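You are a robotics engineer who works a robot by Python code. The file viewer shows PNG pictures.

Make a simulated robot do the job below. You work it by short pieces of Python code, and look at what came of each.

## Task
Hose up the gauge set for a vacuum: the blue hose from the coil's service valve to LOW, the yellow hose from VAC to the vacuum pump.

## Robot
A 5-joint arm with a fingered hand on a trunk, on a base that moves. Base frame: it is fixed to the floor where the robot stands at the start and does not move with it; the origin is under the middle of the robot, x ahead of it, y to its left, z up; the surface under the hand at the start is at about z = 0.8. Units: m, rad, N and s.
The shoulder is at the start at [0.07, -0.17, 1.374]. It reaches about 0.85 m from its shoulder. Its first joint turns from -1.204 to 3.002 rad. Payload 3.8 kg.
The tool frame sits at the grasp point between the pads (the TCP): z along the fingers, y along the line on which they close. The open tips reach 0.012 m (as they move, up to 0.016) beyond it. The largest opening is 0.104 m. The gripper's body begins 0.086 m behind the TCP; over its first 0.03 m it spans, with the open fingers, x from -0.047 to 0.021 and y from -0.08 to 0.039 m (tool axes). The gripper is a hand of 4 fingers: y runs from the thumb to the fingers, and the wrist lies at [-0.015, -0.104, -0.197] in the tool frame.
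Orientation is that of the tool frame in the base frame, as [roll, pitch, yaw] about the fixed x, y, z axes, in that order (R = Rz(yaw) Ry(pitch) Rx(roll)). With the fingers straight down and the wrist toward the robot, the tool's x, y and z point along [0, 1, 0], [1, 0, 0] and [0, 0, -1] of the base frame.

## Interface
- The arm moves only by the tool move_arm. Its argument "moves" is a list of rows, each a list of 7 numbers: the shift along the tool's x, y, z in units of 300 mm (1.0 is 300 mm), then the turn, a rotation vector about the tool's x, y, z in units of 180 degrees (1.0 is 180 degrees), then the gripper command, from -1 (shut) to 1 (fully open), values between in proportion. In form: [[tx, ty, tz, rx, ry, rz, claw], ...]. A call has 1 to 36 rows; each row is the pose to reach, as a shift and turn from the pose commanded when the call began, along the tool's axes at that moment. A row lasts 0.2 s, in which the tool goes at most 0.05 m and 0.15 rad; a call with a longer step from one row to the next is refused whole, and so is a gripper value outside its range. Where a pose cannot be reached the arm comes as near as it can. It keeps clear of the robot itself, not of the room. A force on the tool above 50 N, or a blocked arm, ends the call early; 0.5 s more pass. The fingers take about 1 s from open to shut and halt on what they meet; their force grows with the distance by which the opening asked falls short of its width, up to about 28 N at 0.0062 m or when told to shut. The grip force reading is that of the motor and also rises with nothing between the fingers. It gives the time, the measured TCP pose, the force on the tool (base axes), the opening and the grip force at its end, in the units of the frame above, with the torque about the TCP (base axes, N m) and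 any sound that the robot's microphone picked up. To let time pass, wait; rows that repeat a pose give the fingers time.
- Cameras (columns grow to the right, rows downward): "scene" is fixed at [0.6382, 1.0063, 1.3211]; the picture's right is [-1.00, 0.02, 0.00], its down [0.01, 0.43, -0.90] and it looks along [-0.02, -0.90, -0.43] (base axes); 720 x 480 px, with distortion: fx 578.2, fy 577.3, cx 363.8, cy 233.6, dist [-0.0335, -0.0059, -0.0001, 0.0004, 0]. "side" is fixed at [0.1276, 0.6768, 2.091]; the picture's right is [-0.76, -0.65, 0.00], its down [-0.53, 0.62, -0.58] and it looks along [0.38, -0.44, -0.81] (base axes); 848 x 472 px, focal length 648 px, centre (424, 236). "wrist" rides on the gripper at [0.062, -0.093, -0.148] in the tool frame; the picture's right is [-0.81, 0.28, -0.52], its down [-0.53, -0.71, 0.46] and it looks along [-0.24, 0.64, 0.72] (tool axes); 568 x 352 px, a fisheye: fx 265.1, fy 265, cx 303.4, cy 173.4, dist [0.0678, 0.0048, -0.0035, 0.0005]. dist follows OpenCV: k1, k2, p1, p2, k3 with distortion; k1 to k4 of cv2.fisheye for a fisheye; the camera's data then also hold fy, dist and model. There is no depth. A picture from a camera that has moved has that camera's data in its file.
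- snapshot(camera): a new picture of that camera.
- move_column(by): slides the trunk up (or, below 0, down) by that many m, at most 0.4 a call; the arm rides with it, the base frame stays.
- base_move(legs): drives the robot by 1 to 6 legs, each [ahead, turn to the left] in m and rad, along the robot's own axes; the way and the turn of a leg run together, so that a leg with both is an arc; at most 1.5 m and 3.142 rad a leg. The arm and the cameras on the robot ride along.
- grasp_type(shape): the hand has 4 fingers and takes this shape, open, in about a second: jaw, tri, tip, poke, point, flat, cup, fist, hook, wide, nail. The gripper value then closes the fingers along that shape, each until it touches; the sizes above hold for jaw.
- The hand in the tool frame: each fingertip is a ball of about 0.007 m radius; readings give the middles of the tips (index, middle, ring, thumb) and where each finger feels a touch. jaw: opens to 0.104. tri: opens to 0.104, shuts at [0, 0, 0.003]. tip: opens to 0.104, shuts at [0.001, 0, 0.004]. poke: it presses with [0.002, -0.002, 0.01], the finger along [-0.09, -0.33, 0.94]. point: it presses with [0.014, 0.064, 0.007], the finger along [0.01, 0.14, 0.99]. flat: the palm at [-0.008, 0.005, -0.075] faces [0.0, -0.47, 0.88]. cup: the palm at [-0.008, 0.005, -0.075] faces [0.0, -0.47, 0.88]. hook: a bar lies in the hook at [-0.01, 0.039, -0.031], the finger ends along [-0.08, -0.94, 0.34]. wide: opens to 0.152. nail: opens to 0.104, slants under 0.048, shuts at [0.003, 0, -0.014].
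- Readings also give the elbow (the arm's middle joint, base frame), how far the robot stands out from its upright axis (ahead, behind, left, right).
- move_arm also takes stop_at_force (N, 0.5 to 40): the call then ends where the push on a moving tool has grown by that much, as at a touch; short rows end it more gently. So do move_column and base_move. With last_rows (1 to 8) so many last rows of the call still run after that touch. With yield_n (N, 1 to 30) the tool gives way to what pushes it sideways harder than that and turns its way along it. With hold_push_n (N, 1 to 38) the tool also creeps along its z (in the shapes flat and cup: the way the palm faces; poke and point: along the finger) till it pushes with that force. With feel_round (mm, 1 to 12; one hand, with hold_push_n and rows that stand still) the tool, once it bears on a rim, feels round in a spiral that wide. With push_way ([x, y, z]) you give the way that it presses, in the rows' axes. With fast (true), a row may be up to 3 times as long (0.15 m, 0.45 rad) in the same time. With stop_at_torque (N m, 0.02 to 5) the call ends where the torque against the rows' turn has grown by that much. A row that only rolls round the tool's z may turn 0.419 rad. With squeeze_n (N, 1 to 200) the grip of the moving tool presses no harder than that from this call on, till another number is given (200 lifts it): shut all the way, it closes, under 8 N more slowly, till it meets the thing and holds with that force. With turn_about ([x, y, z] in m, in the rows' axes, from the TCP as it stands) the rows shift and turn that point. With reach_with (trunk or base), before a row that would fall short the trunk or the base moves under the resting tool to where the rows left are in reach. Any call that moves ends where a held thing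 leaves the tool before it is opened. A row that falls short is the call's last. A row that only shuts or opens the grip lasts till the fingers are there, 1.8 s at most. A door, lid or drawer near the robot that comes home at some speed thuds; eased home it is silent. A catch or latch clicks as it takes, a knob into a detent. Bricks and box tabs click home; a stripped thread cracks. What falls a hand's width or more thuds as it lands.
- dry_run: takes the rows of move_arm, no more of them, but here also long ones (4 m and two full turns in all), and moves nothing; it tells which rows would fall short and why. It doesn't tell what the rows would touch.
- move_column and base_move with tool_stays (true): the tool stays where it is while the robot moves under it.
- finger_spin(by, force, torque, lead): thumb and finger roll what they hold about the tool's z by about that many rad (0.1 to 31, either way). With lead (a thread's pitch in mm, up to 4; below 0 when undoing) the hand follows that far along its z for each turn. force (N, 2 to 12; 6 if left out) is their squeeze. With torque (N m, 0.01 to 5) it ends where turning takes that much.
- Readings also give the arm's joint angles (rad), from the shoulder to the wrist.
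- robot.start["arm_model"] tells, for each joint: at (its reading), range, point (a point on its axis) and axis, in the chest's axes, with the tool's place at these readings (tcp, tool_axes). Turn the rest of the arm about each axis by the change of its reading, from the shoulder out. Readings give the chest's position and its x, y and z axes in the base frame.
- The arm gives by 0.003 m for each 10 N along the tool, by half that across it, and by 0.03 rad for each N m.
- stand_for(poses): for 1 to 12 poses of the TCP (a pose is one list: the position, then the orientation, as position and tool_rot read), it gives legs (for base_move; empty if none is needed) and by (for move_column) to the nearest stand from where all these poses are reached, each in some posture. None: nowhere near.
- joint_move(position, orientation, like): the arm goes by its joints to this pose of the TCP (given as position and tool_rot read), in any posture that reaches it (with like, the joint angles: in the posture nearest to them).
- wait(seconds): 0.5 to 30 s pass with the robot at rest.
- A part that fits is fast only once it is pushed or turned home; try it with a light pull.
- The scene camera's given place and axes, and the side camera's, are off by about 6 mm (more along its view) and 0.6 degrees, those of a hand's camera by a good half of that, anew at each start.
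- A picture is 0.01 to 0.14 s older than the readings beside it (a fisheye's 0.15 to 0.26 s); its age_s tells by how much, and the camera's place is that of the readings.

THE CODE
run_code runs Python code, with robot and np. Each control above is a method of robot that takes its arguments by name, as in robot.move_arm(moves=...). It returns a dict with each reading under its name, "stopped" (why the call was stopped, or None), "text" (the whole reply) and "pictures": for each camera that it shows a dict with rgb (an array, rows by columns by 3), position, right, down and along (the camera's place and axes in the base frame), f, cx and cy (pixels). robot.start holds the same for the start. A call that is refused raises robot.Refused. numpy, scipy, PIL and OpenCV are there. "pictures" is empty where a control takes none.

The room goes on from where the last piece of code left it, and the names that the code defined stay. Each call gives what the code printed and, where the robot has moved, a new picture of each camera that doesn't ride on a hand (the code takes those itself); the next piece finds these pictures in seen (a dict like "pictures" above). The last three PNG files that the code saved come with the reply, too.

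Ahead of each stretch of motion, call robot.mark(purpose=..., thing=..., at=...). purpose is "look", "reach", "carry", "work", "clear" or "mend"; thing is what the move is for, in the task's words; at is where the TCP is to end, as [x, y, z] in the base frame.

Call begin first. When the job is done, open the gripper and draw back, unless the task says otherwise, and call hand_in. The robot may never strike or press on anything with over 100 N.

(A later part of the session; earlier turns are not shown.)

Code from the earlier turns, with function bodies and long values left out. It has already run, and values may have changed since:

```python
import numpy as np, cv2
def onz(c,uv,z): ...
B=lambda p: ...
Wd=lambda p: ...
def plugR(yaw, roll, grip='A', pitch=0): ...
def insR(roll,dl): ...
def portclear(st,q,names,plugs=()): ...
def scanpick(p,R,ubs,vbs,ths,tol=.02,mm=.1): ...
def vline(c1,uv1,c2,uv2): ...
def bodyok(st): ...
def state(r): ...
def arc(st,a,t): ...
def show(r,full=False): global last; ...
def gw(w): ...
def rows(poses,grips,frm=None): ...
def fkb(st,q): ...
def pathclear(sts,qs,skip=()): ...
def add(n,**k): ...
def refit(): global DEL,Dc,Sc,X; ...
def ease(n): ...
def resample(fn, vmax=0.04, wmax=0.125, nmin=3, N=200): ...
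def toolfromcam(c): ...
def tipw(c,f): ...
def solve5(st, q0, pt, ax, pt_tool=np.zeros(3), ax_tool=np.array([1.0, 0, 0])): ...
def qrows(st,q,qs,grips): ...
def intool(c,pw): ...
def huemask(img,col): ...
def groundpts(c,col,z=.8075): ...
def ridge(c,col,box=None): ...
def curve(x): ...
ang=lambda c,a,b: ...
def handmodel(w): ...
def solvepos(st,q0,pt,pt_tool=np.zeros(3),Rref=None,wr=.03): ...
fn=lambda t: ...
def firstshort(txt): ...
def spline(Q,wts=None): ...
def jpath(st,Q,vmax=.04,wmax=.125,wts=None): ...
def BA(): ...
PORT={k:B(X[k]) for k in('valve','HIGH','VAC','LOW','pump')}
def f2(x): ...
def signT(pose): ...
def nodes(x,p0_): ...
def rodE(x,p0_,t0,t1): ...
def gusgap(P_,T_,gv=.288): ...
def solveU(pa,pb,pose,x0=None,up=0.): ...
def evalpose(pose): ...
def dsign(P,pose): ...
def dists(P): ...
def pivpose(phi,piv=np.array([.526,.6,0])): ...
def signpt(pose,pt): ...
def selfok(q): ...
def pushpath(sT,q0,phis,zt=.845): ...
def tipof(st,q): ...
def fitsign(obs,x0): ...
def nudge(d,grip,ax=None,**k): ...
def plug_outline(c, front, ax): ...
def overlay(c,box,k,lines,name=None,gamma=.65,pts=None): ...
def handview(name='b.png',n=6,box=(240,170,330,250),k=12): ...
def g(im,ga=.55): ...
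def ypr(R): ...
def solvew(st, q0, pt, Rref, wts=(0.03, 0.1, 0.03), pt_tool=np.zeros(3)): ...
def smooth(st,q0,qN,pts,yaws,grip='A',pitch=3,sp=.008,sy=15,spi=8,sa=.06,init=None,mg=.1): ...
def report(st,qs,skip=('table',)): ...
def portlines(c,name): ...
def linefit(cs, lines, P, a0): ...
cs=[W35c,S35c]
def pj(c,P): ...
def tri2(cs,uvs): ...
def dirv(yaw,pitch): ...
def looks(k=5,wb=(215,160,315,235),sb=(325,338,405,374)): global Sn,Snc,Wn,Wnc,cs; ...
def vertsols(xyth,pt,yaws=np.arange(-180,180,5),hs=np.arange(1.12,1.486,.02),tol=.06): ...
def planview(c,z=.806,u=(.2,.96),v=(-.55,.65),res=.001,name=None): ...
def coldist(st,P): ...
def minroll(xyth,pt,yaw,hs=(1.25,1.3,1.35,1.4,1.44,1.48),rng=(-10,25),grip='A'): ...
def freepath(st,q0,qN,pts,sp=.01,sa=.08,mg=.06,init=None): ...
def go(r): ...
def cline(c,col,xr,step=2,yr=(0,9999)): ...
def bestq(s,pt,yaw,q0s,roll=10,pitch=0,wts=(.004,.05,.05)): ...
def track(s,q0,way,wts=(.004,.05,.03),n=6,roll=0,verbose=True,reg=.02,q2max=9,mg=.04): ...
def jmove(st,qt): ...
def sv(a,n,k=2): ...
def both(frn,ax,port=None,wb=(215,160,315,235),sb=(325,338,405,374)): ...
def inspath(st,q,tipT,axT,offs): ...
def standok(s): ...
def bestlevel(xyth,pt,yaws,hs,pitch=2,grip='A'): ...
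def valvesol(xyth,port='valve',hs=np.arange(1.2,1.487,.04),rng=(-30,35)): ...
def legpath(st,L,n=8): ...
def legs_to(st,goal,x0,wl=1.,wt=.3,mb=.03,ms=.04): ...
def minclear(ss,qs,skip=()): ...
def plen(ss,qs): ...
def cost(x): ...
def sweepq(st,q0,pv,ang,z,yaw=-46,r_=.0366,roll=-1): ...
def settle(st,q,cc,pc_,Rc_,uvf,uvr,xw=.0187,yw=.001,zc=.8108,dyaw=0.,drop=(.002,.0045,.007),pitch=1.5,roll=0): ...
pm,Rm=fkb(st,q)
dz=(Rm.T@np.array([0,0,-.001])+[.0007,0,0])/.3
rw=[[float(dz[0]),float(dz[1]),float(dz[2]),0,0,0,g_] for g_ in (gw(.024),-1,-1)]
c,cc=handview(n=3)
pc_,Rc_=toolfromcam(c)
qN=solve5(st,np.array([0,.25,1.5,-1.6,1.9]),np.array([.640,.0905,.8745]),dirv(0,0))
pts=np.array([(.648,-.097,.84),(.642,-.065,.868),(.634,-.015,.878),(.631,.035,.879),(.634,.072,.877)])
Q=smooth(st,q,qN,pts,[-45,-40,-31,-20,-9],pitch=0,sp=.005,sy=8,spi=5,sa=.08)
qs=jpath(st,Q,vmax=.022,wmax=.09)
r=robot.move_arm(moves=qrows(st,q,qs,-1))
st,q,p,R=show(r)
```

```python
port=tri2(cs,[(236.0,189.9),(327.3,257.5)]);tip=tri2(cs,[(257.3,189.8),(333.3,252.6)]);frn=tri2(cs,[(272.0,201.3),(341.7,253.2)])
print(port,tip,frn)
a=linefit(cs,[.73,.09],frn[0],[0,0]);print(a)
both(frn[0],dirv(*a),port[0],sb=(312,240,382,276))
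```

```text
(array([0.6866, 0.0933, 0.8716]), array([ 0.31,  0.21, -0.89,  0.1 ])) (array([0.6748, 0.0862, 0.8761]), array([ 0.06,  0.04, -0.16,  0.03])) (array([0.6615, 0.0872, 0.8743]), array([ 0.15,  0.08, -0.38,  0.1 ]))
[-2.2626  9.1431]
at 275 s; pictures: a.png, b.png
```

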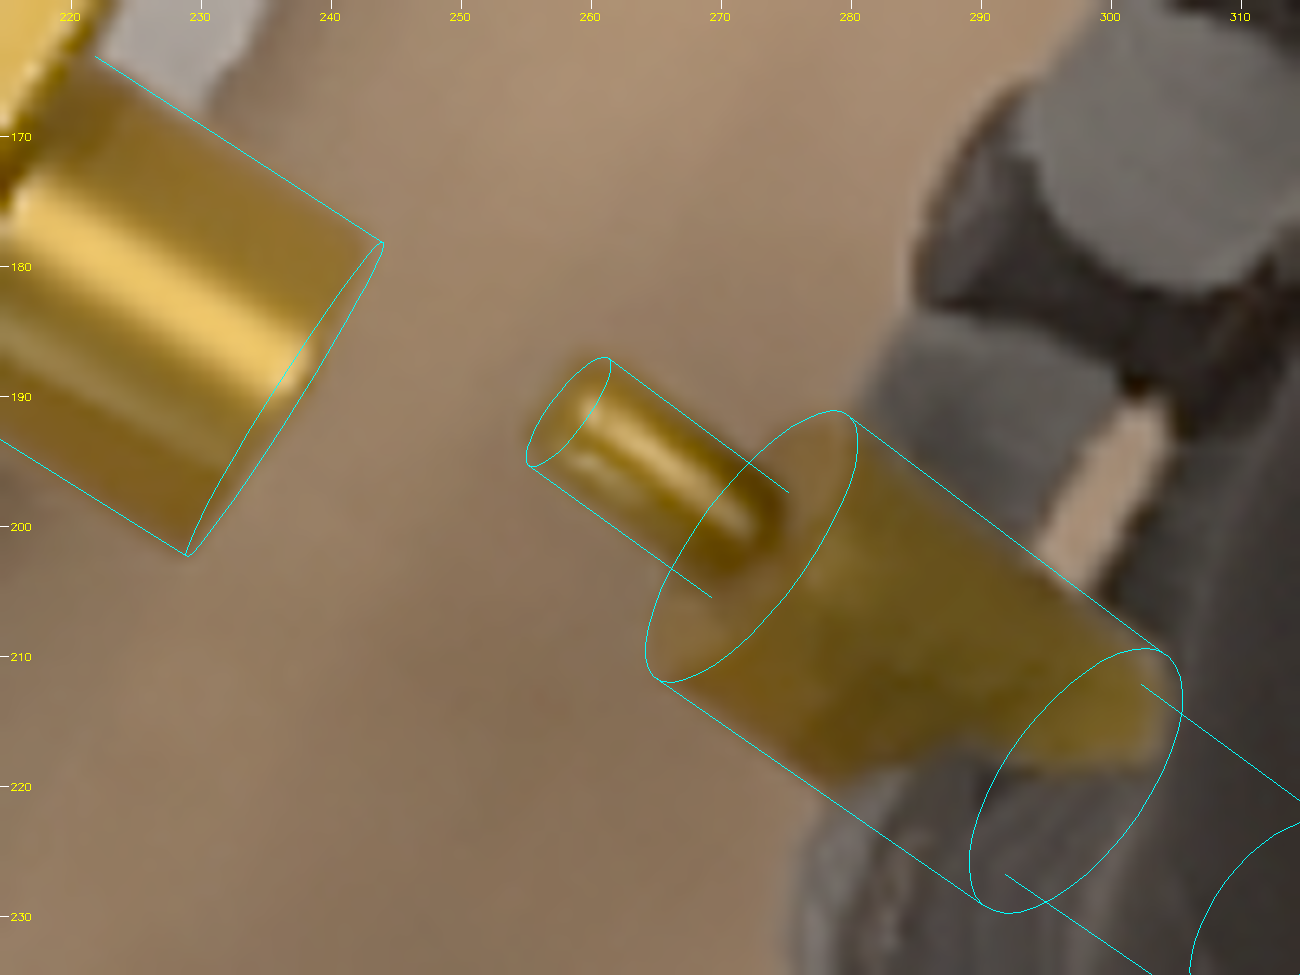

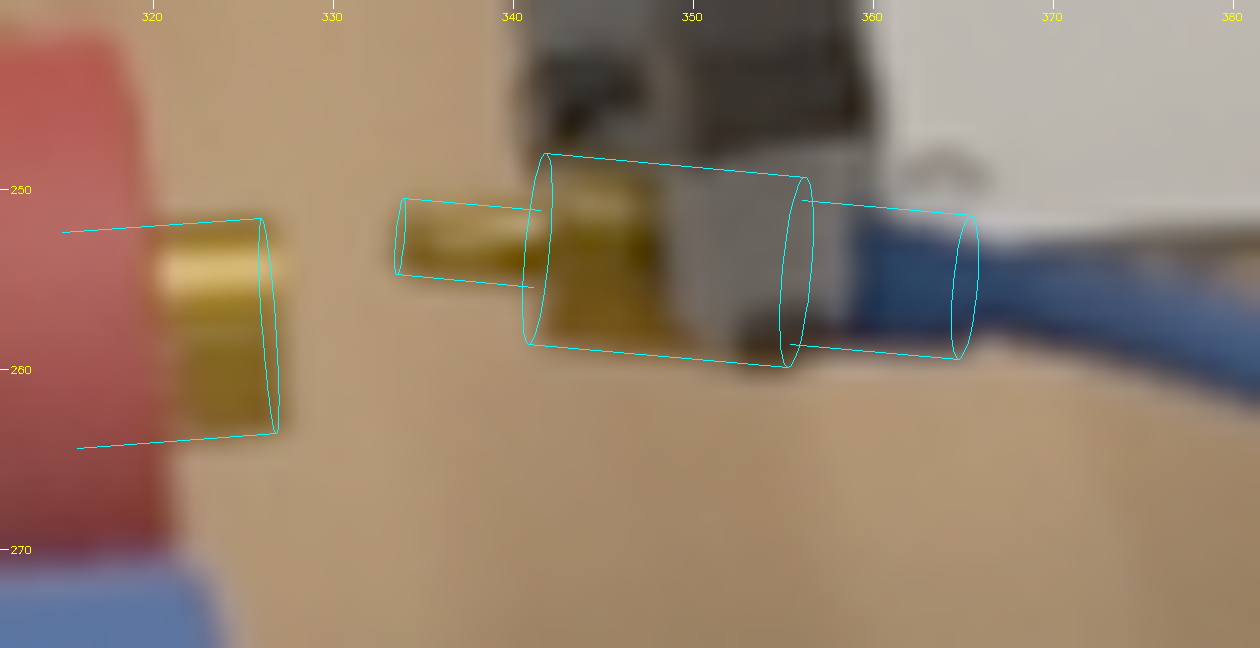

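```python
st,q,p,R=state(last);pm,Rm=fkb(st,q)
tipT=Rm.T@(tip[0]-pm);axT=Rm.T@dirv(-3,8.3);print(tipT,axT)
qa=solve5(st,q,port[0]-[.0035,0,0],np.array([1.,0,0]),tipT,axT)
qs=[q+(qa-q)*t for t in(.25,.55,.85,1,1)]
report(st,qs[-1:]);report(st,inspath(st,qa,tipT,axT,[(.02,0,0)]))
r=robot.move_arm(moves=qrows(st,q,qs,-1))
st,q,p,R=go(r);print(ypr(R),q-qa)
looks(k=5,wb=(225,165,305,225),sb=(315,244,365,270))
```

```text
[ 0.0332  0.0038 -0.0027] [ 0.988  -0.0006 -0.1545]
[ 0.04  0.24  1.5  -1.76  1.82] [0.65  0.096 0.875] [  3.  -8. -20.] self 0.38 {'coil': 0.033}
[ 0.1   0.25  1.43 -1.74  1.8 ] [0.67  0.096 0.875] [  3.  -8. -20.] self 0.39 {'coil': 0.016}
t 276.2 stopped None | base [0.2038 0.2319] hd 20.6 h 1.4608 q [ 0.042  0.241  1.501 -1.765  1.822]
  tcp [0.6491 0.0959 0.8756] x [ 0.9878  0.05   -0.1475] y [-0.0037 -0.9392 -0.3434] F [ 0.2641 -0.332  -0.8   ] M [-0.0023 -0.0199 -0.05  ] w 0.0146 gf 24.4
   fingertips: [[0.0093, 0.0143, 0.004], [-0.009, 0.0127, 0.0031], [-0.0248, -0.0036, -0.0664], [0.001, -0.0119, 0.0024]]
   touch: [[0.0092, 0.0112, 0.0026], [-0.0071, 0.0091, 0.0045], -, [0.0023, -0.0067, 0.0028]]
   joints allow a turn about the tool's z of: [0.0, -0.349]
   stops so far: 1
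[  2.8965  -8.4798 -20.0849] [ 0.0022  0.0004 -0.0014 -0.0035  0.002 ]
at 276 s; pictures: scene, side, a.png, b.png
```

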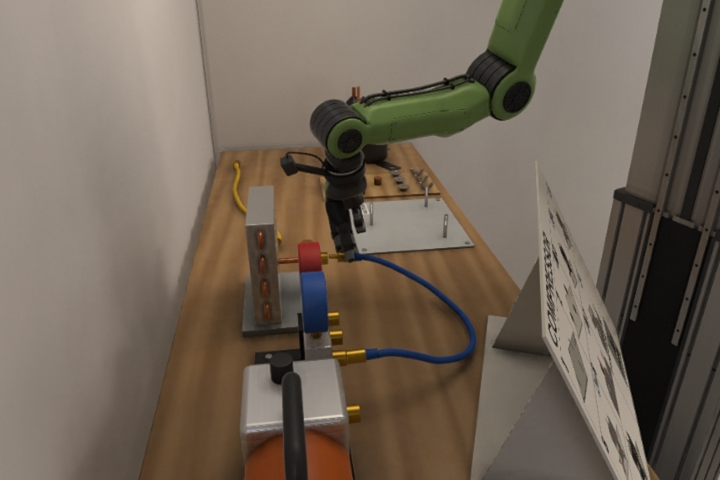

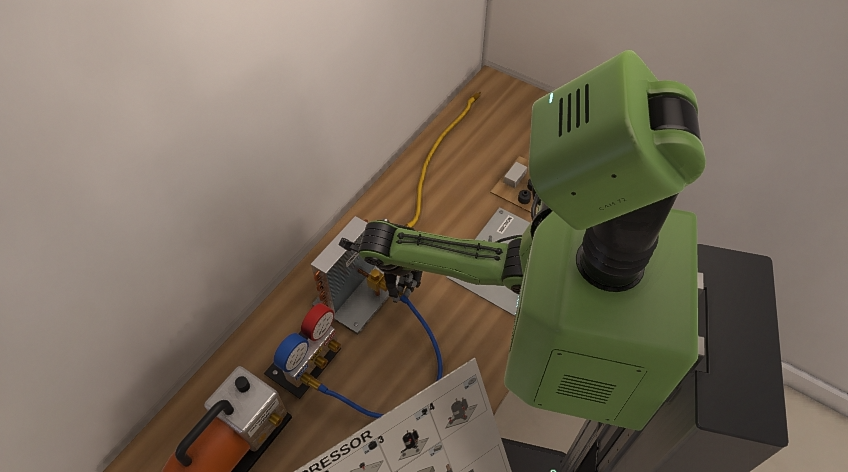

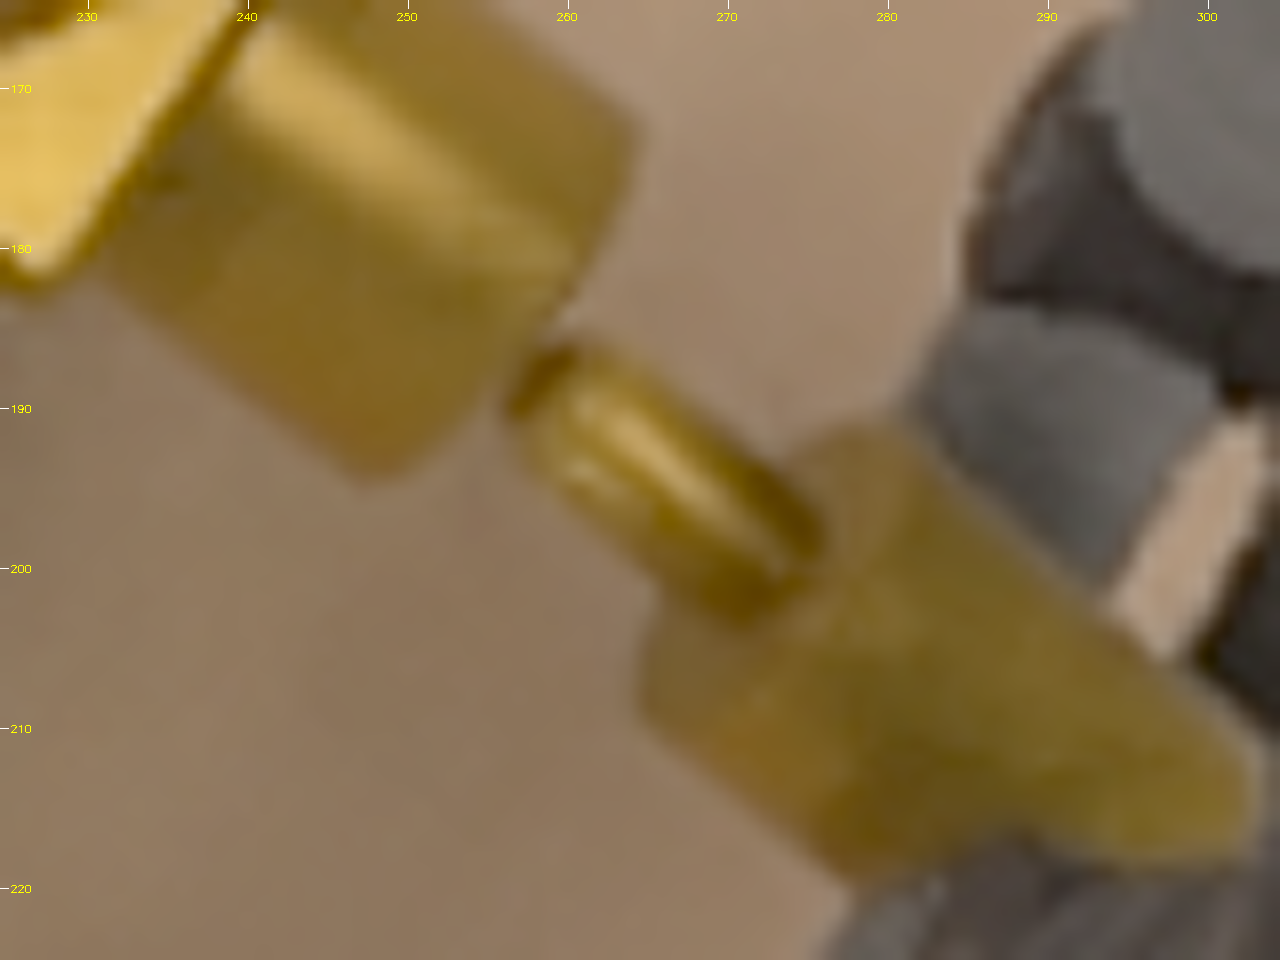

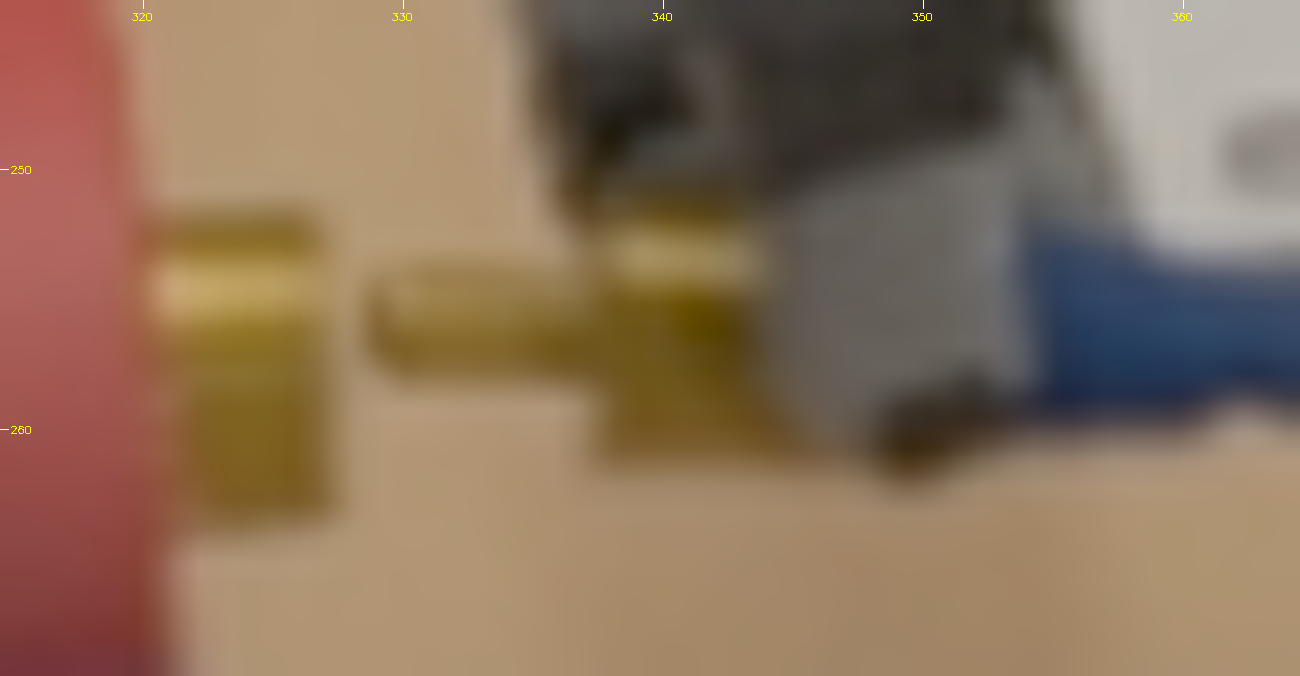

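```python
port=tri2(cs,[(255.4,183.0),(327.3,257.5)]);tip=tri2(cs,[(258.4,188.8),(328.6,255.8)]);frn=tri2(cs,[(272.5,200.8),(337.2,256.1)])
print(port,tip,frn)
a=linefit(cs,[.84,.02],frn[0],[0,0]);print(a)
both(frn[0],dirv(*a),port[0],wb=(225,160,310,228),sb=(315,244,365,270))
```

```text
(array([0.6855, 0.0907, 0.8701]), array([ 0.12,  0.07, -0.3 ,  0.11])) (array([0.6829, 0.094 , 0.875 ]), array([-0.02, -0.01,  0.06, -0.02])) (array([0.6691, 0.0945, 0.8735]), array([ 0.02,  0.01, -0.04,  0.02]))
[-2.148   4.7635]
at 276 s; pictures: a.png, b.png
```

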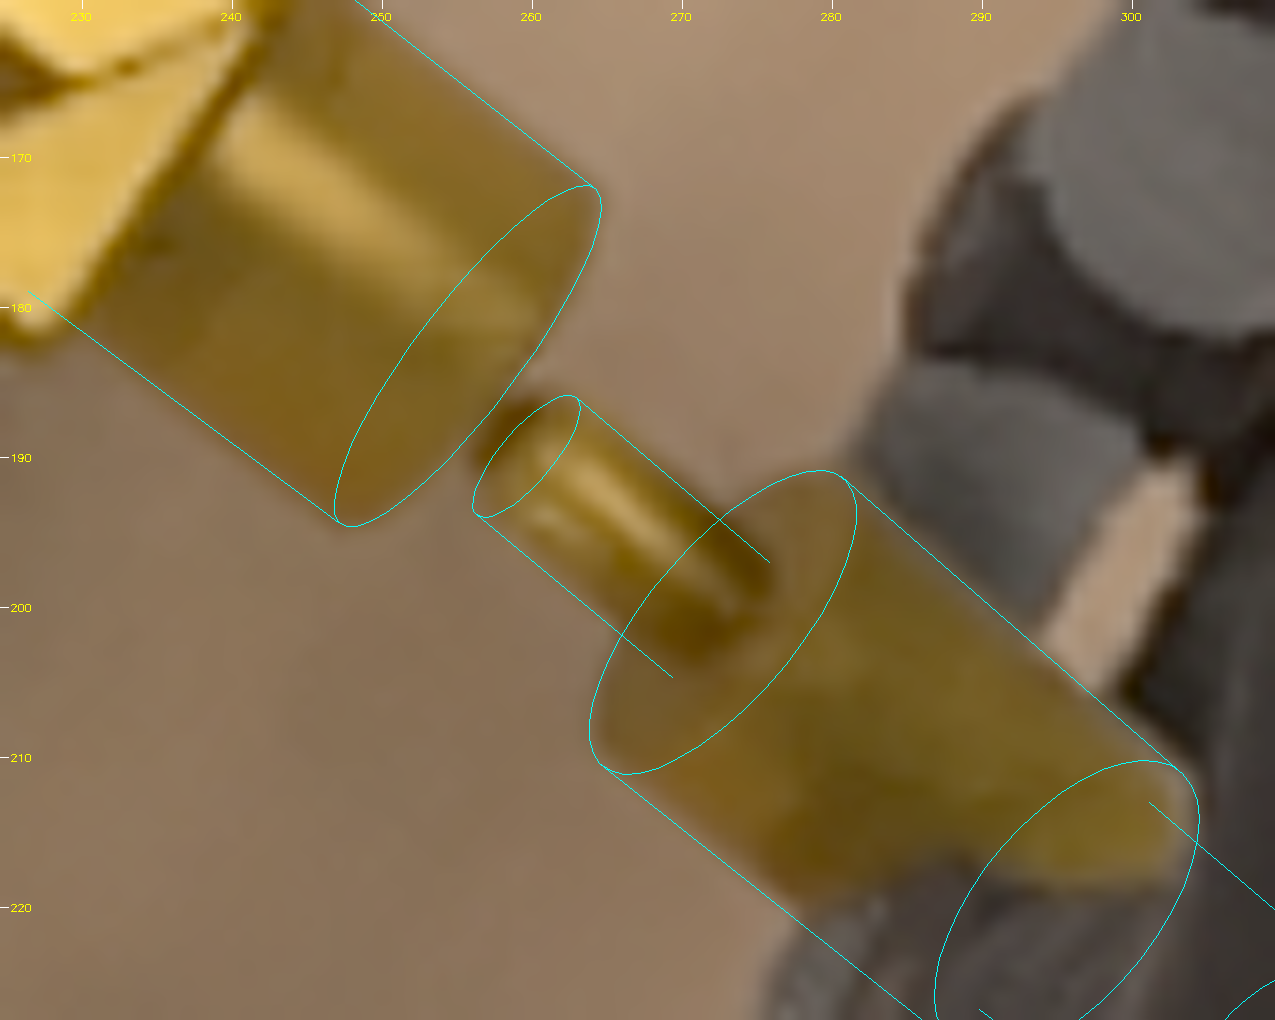

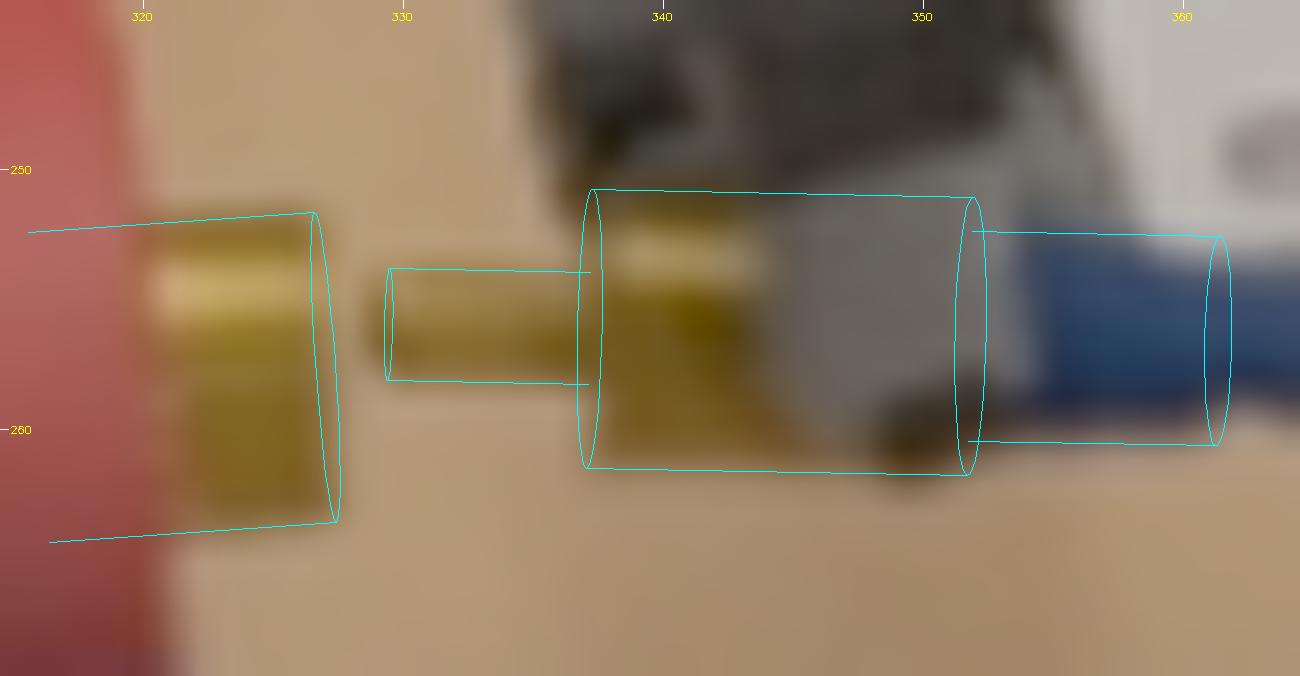

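```python
st,q,p,R=state(last);pm,Rm=fkb(st,q)
tipT=Rm.T@(tip[0]-pm);axT=Rm.T@dirv(-2.1,4.8);print(tipT,axT)
qa=solve5(st,q,port[0]-[.0025,0,.0003],dirv(-1,4.3),tipT,axT)
qs=[q+(qa-q)*t for t in(.6,1,1)]
r=robot.move_arm(moves=qrows(st,q,qs,-1))
st,q,p,R=go(r);print(ypr(R),q-qa)
looks(k=5,wb=(225,165,305,225),sb=(315,244,365,270))
```

```text
[ 0.0324  0.0018 -0.0051] [ 0.9697  0.0015 -0.2444]
t 277.3 stopped None | base [0.2037 0.2318] hd 20.6 h 1.4608 q [ 0.042  0.246  1.48  -1.747  1.801]
  tcp [0.6487 0.0915 0.8714] x [ 0.9856  0.0667 -0.1554] y [ 0.0098 -0.94   -0.3411] F [-0.088   0.1107 -0.2   ] M [-0.0255 -0.0474 -0.11  ] w 0.0146 gf 24.3
   fingertips: [[0.0093, 0.0143, 0.004], [-0.0085, 0.0135, 0.0027], [-0.0248, -0.0036, -0.0664], [0.0016, -0.0106, 0.0017]]
   touch: [[0.0093, 0.0113, 0.0037], [-0.0059, 0.009, 0.0037], -, [0.0015, -0.0072, 0.0016]]
   joints allow a turn about the tool's z of: [0.0, -0.349]
   stops so far: 1
[  3.8705  -8.9381 -19.9463] [-0.0034  0.0006  0.0036  0.0011  0.0012]
at 277 s; pictures: scene, side, a.png, b.png
```

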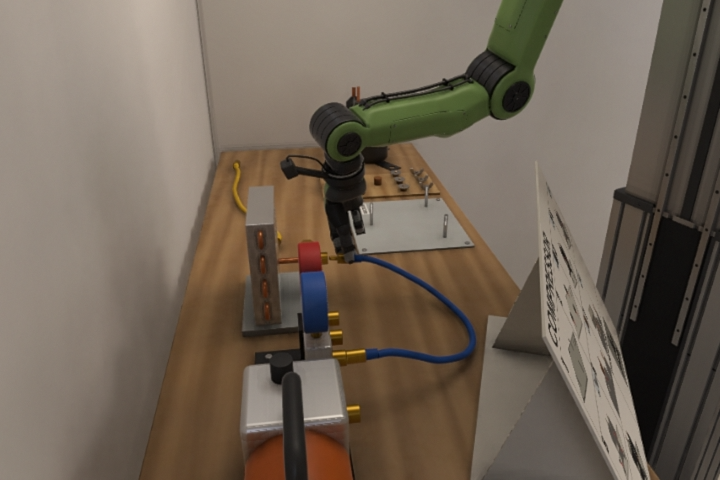

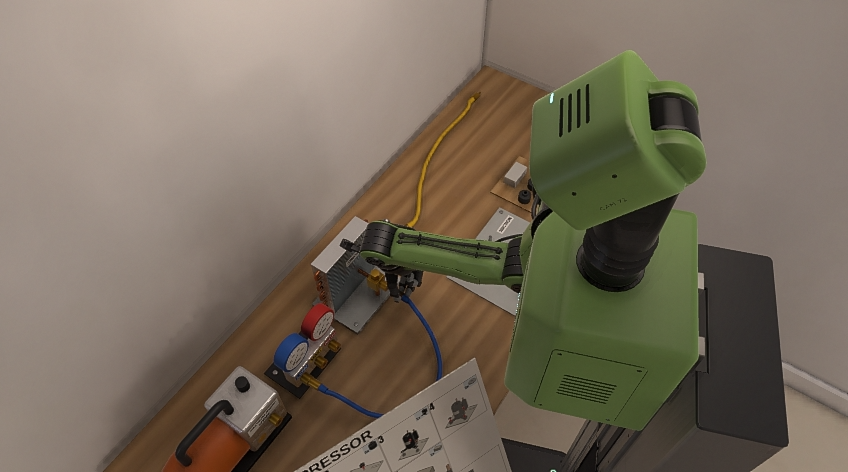

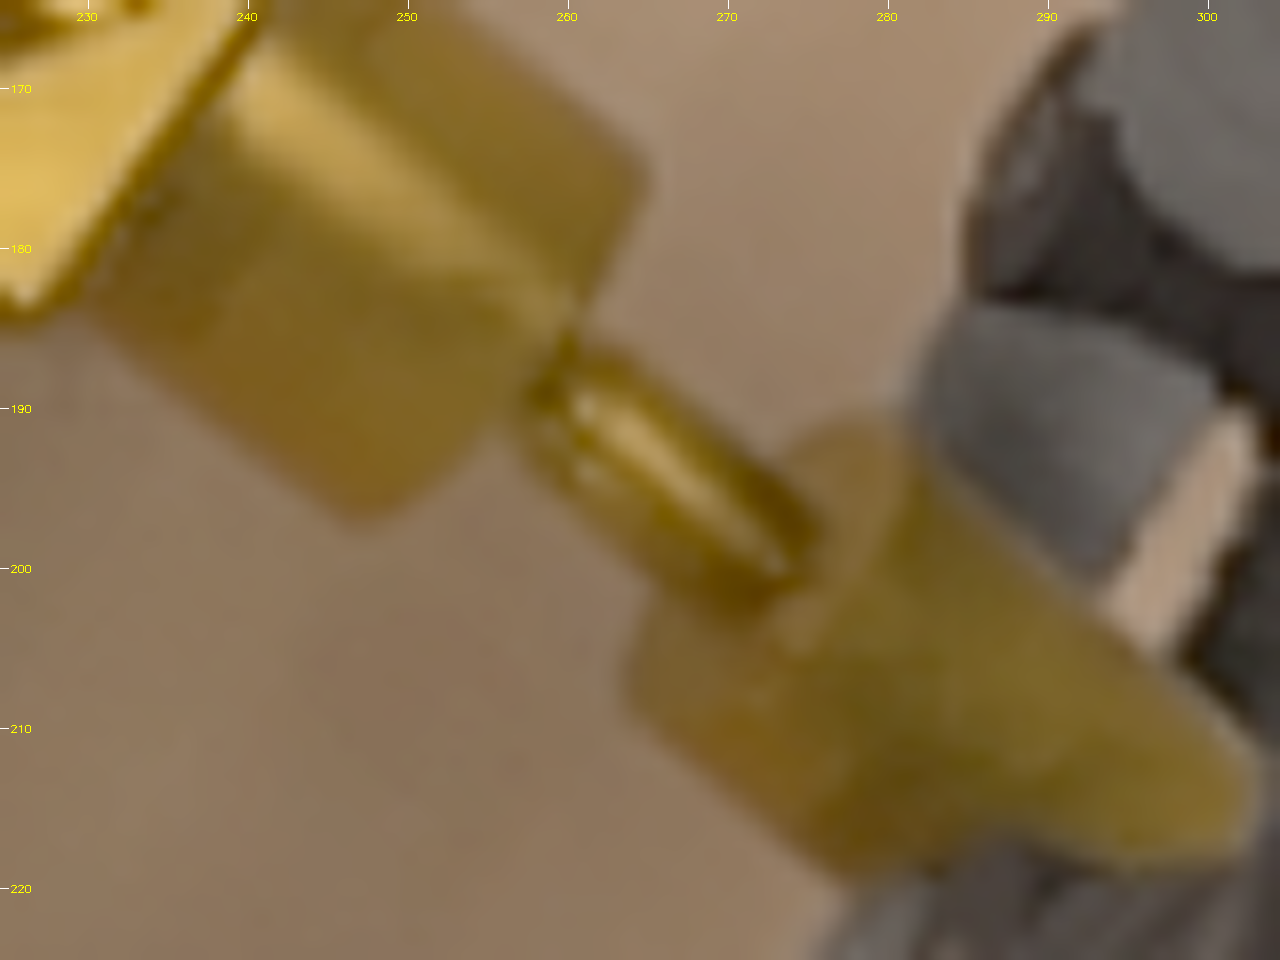

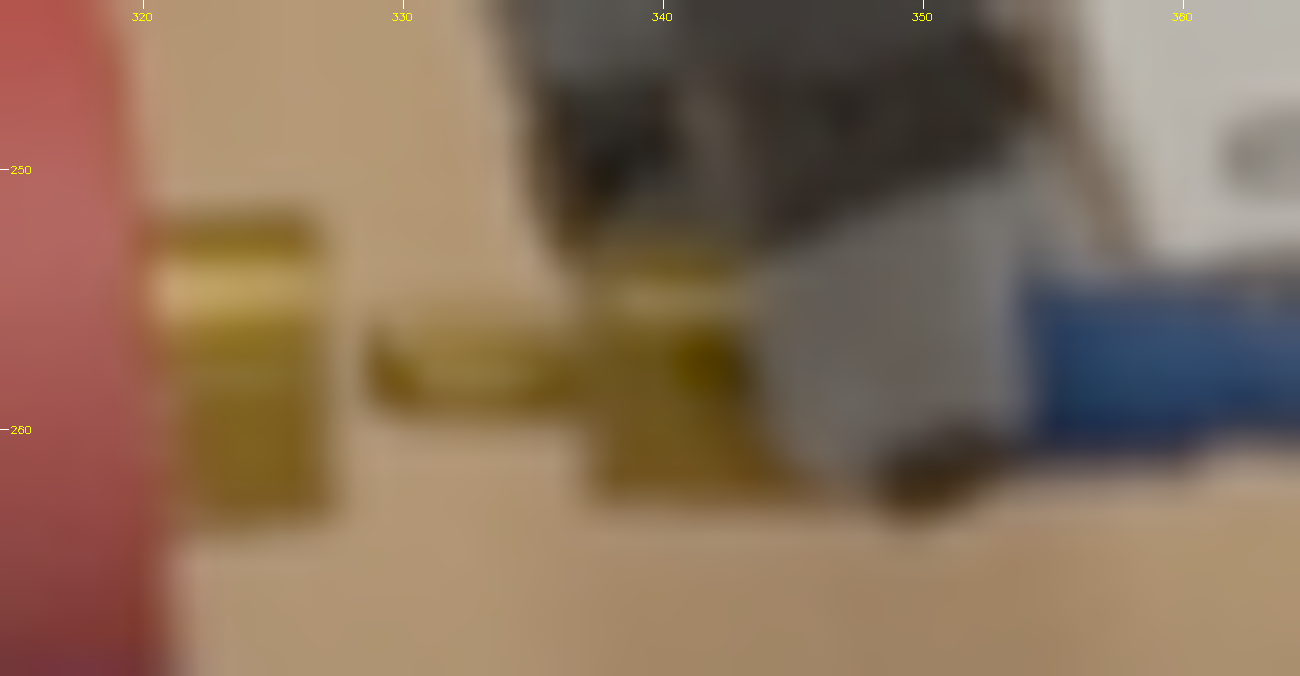

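```python
st,q,p,R=state(last)
qs=inspath(st,q,tipT,axT,[(.003,-.0002,0),(.007,-.0002,.0002),(.011,-.0002,.0006),(.015,-.0002,.001),(.018,-.0002,.0012),(.021,-.0002,.0012)])
robot.mark(purpose='work',thing='blue hose into the service valve',at=[float(x) for x in Wd(fkb(st,qs[-2])[0])])
r=robot.move_arm(moves=qrows(st,q,qs,-1),stop_at_force=14)
st,q,p,R=show(r);print(ypr(R))
looks(k=3,wb=(225,165,305,225),sb=(315,244,365,270))
```

```text
t 279.2 stopped stopped in row 6: the force on the tool changed by as much as was asked; the commanded pose now lies on the row's line, as far along as the tool got | base [0.2021 0.232 ] hd 20.6 h 1.4613 q [ 0.087  0.246  1.421 -1.747  1.789]
  tcp [0.6581 0.0911 0.8711] x [ 0.9835  0.0646 -0.1692] y [ 0.0035 -0.941  -0.3385] F [-5.759  -1.9607  2.4   ] M [-0.0187  0.0122 -0.11  ] w 0.0147 gf 24.6
   fingertips: [[0.0091, 0.0149, 0.0019], [-0.0079, 0.0128, 0.002], [-0.0248, -0.0036, -0.0664], [0.0013, -0.0105, 0.0015]]
   touch: [[0.0087, 0.0101, 0.0032], [-0.0063, 0.0102, 0.0033], -, [0.0013, -0.007, 0.0027]]
   joints allow a turn about the tool's z of: [0.0, -0.349]
   stops so far: 1
   stopped in row 6: the force on the tool changed by as much as was asked; the commanded pose now lies on the row's line, as far along as the tool got
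[  3.7559  -9.7403 -19.7857]
at 279 s; pictures: scene, side, a.png, b.png
```

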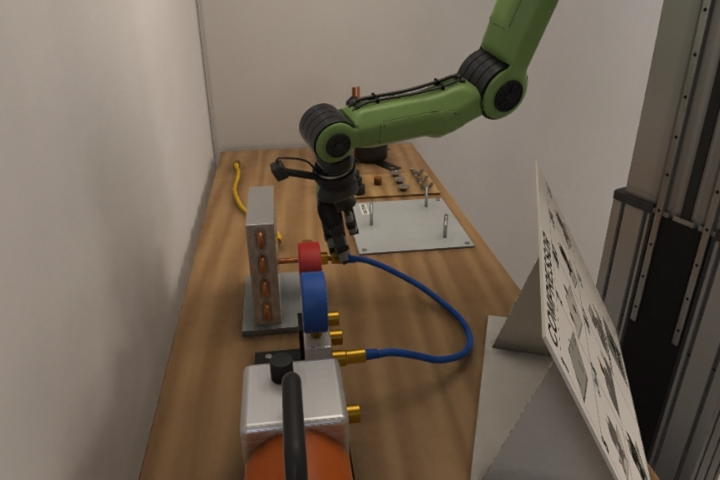

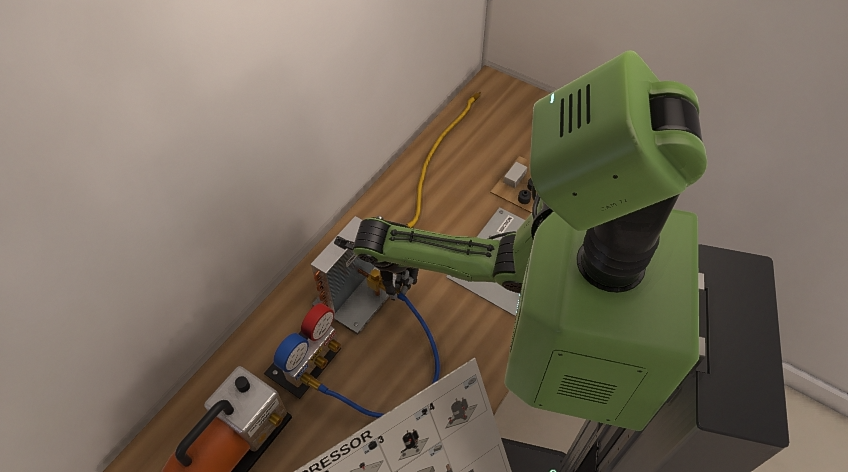

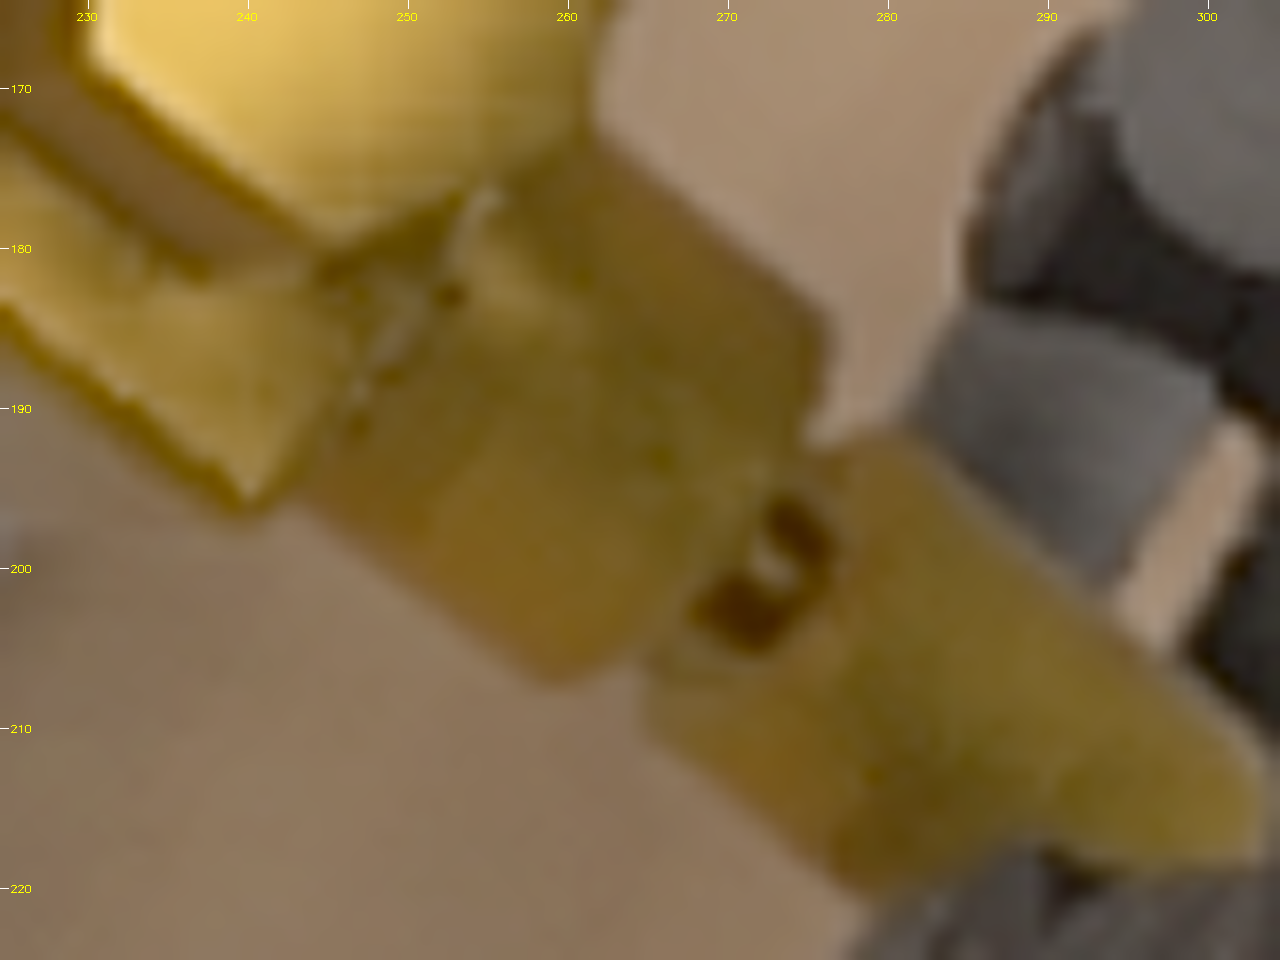

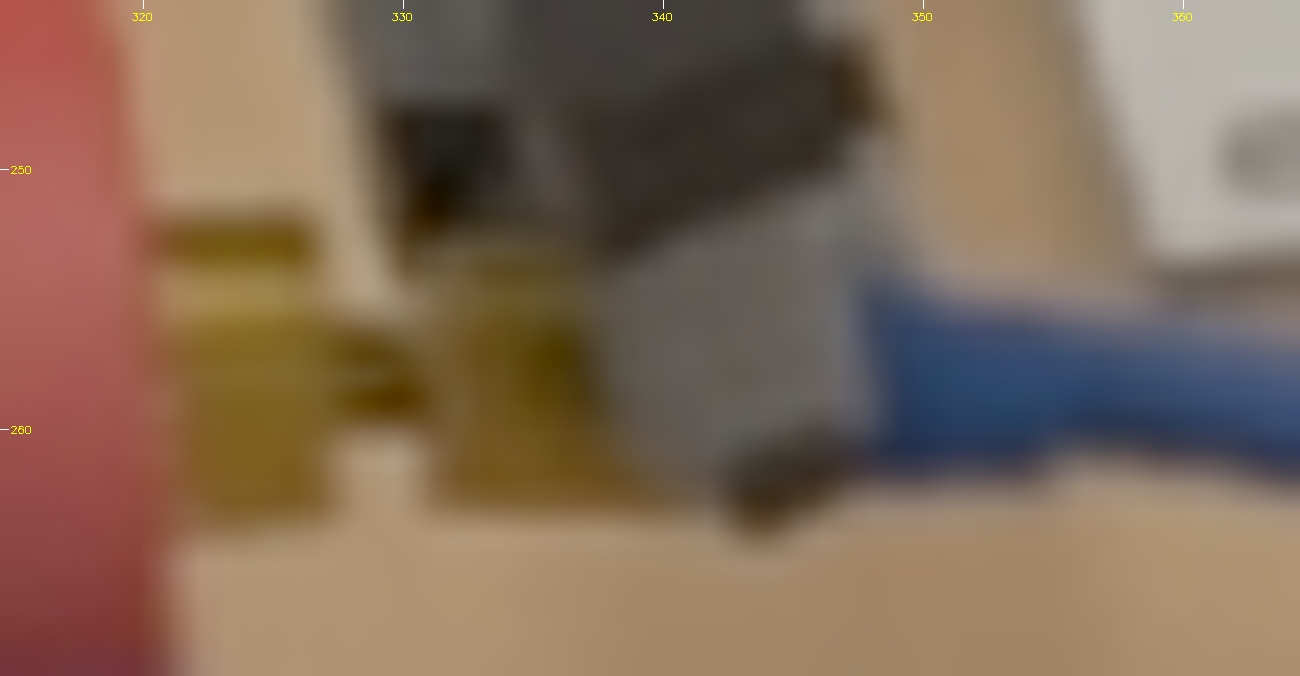

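```python
st,q,p,R=state(last)
qs=inspath(st,q,tipT,axT,[(-.001,-.001,.002),(-.0005,-.0015,.0035),(.003,-.0015,.0035),(.006,-.0015,.0035),(.009,-.0015,.0033),(.011,-.0015,.0032)])
r=robot.move_arm(moves=qrows(st,q,qs,-1),stop_at_force=12)
st,q,p,R=show(r);print(ypr(R))
looks(k=3,wb=(225,165,305,225),sb=(315,244,365,270))
```

```text
t 281.2 stopped stopped in row 6: the force on the tool changed by as much as was asked; the commanded pose now lies on the row's line, as far along as the tool got | base [0.2023 0.2325] hd 20.6 h 1.4613 q [ 0.099  0.251  1.412 -1.751  1.784]
  tcp [0.6639 0.0913 0.8727] x [ 0.9832  0.0665 -0.1702] y [ 0.0054 -0.9416 -0.3366] F [-0.6364  1.4816  1.4   ] M [-0.0065  0.0309  0.01  ] w 0.0146 gf 24.2
   fingertips: [[0.0091, 0.0149, 0.0019], [-0.0093, 0.0131, 0.0025], [-0.0248, -0.0036, -0.0664], [0.0013, -0.0105, 0.0015]]
   touch: [[0.0088, 0.0096, 0.0029], [-0.0063, 0.01, 0.0029], -, [0.0014, -0.0073, 0.0014]]
   joints allow a turn about the tool's z of: [0.0, -0.349]
   stops so far: 1
   stopped in row 6: the force on the tool changed by as much as was asked; the commanded pose now lies on the row's line, as far along as the tool got
[  3.8705  -9.7976 -19.6695]
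at 281 s; pictures: scene, side, a.png, b.png
```

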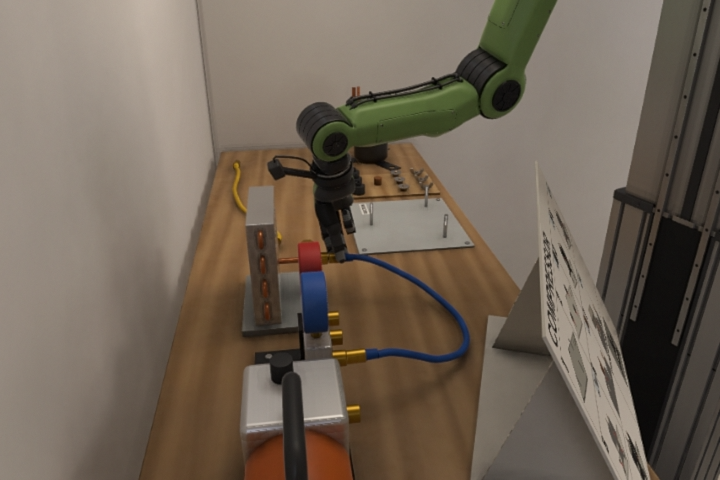

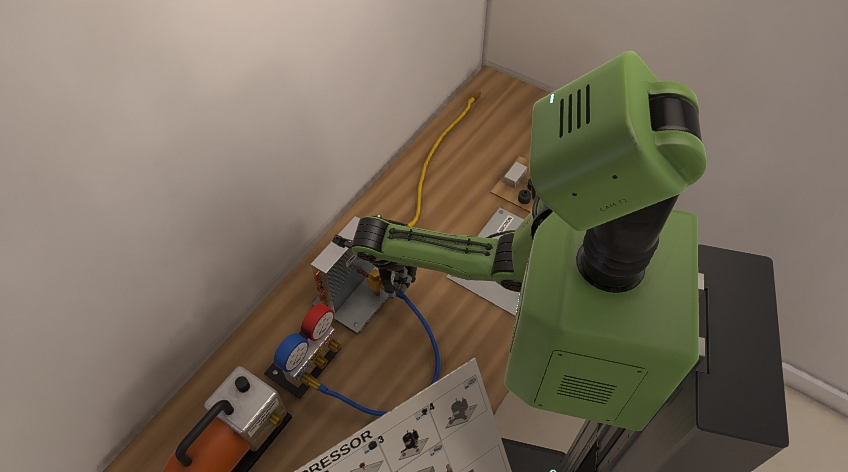

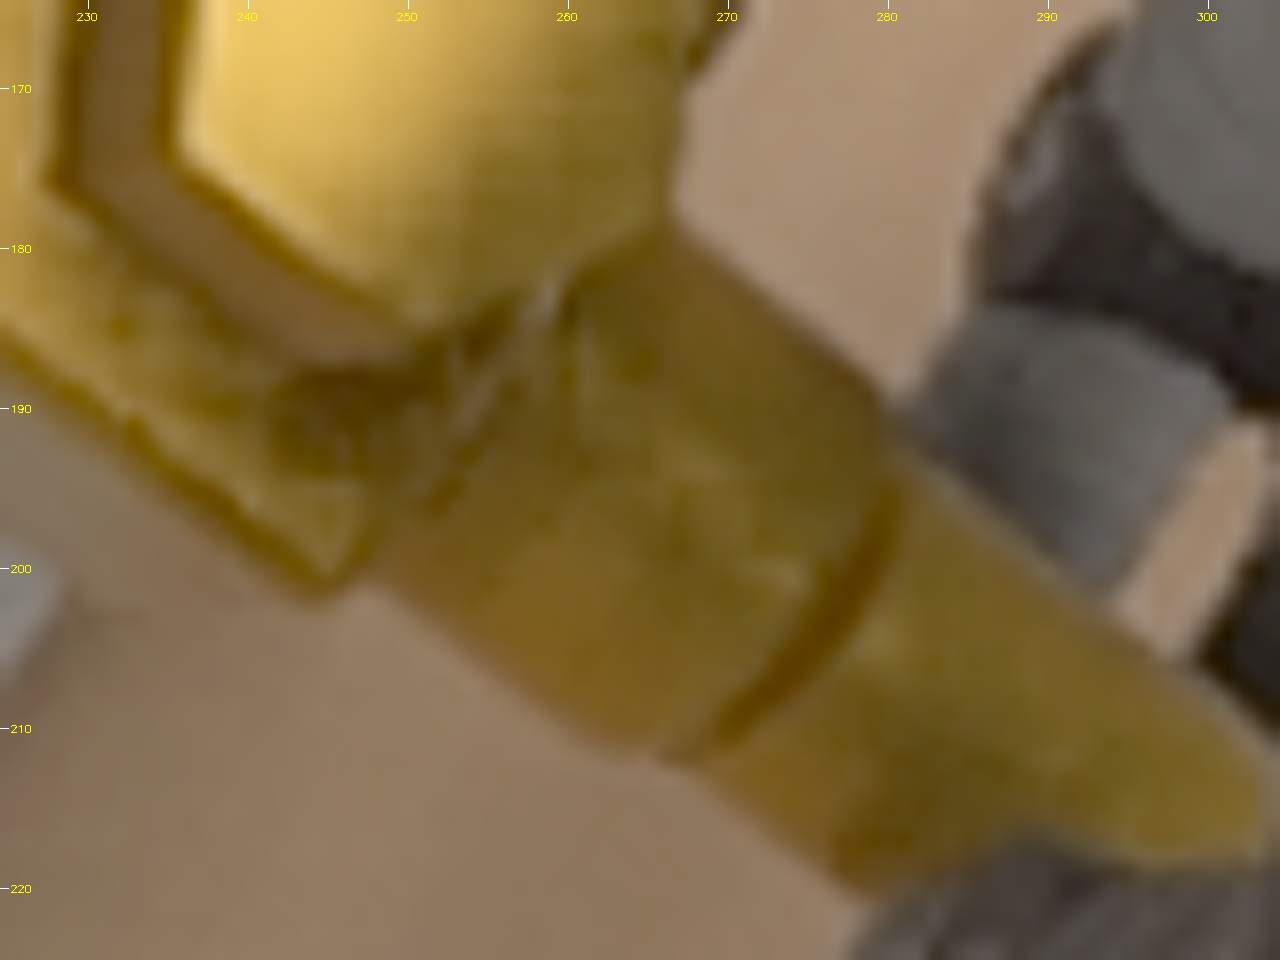

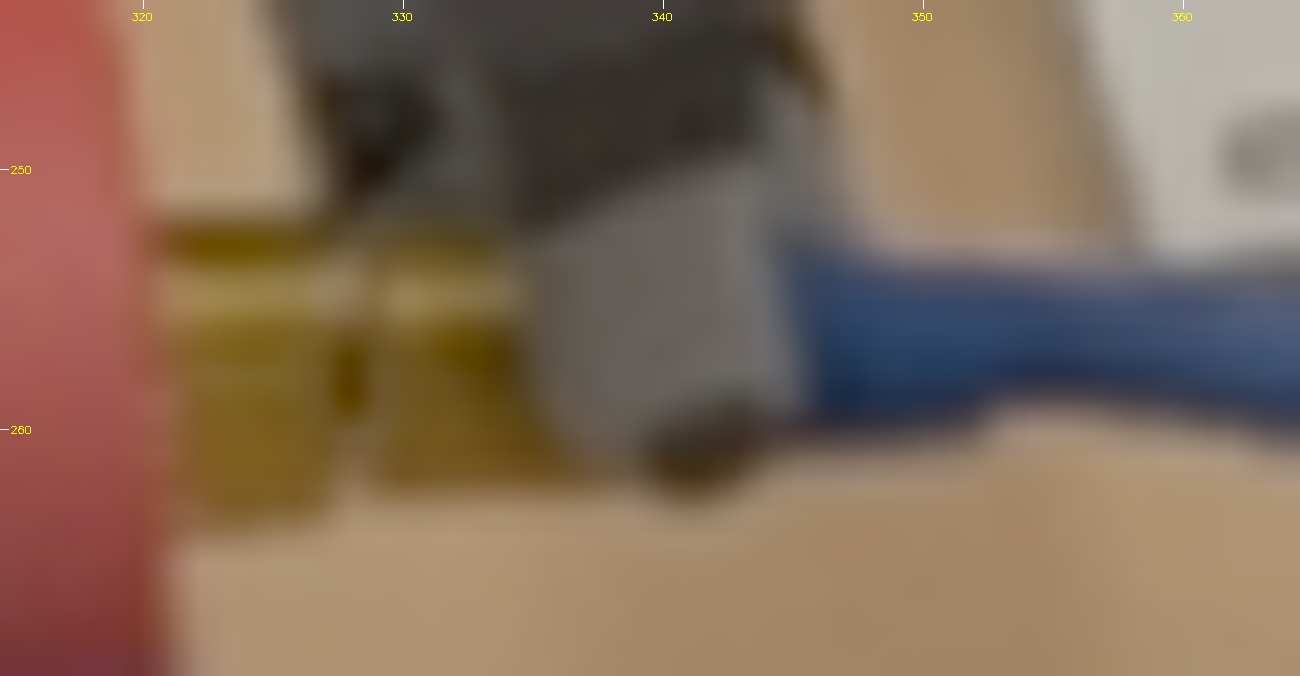

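```python
st,q,p,R=state(last)
qs=inspath(st,q,tipT,axT,[(.003,0,0),(.006,.0003,0),(.008,.0003,0),(.010,.0003,0)])
r=robot.move_arm(moves=qrows(st,q,qs,-1),stop_at_force=22)
st,q,p,R=show(r);print(ypr(R))
looks(k=3,wb=(225,165,305,225),sb=(315,244,365,270))
```

```text
t 282.2 stopped None | base [0.1981 0.233 ] hd 20.6 h 1.4614 q [ 0.12   0.25   1.377 -1.751  1.777]
  tcp [0.6649 0.0915 0.8732] x [ 0.9814  0.0644 -0.181 ] y [ 0.0001 -0.9422 -0.335 ] F [-14.0295   2.303    3.    ] M [-0.0318  0.0741 -0.09  ] w 0.0146 gf 23.8
   fingertips: [[0.0084, 0.0145, 0.0029], [-0.0104, 0.0125, 0.0012], [-0.0248, -0.0036, -0.0664], [-0.0009, -0.0113, 0.0017]]
   touch: [[0.0077, 0.0099, 0.0027], [-0.0074, 0.0094, 0.003], -, [0.0, -0.007, 0.0013]]
   joints allow a turn about the tool's z of: [0.175, -0.349]
   stops so far: 1
[  3.7559 -10.4278 -19.5731]
at 282 s; pictures: scene, side, a.png, b.png
```

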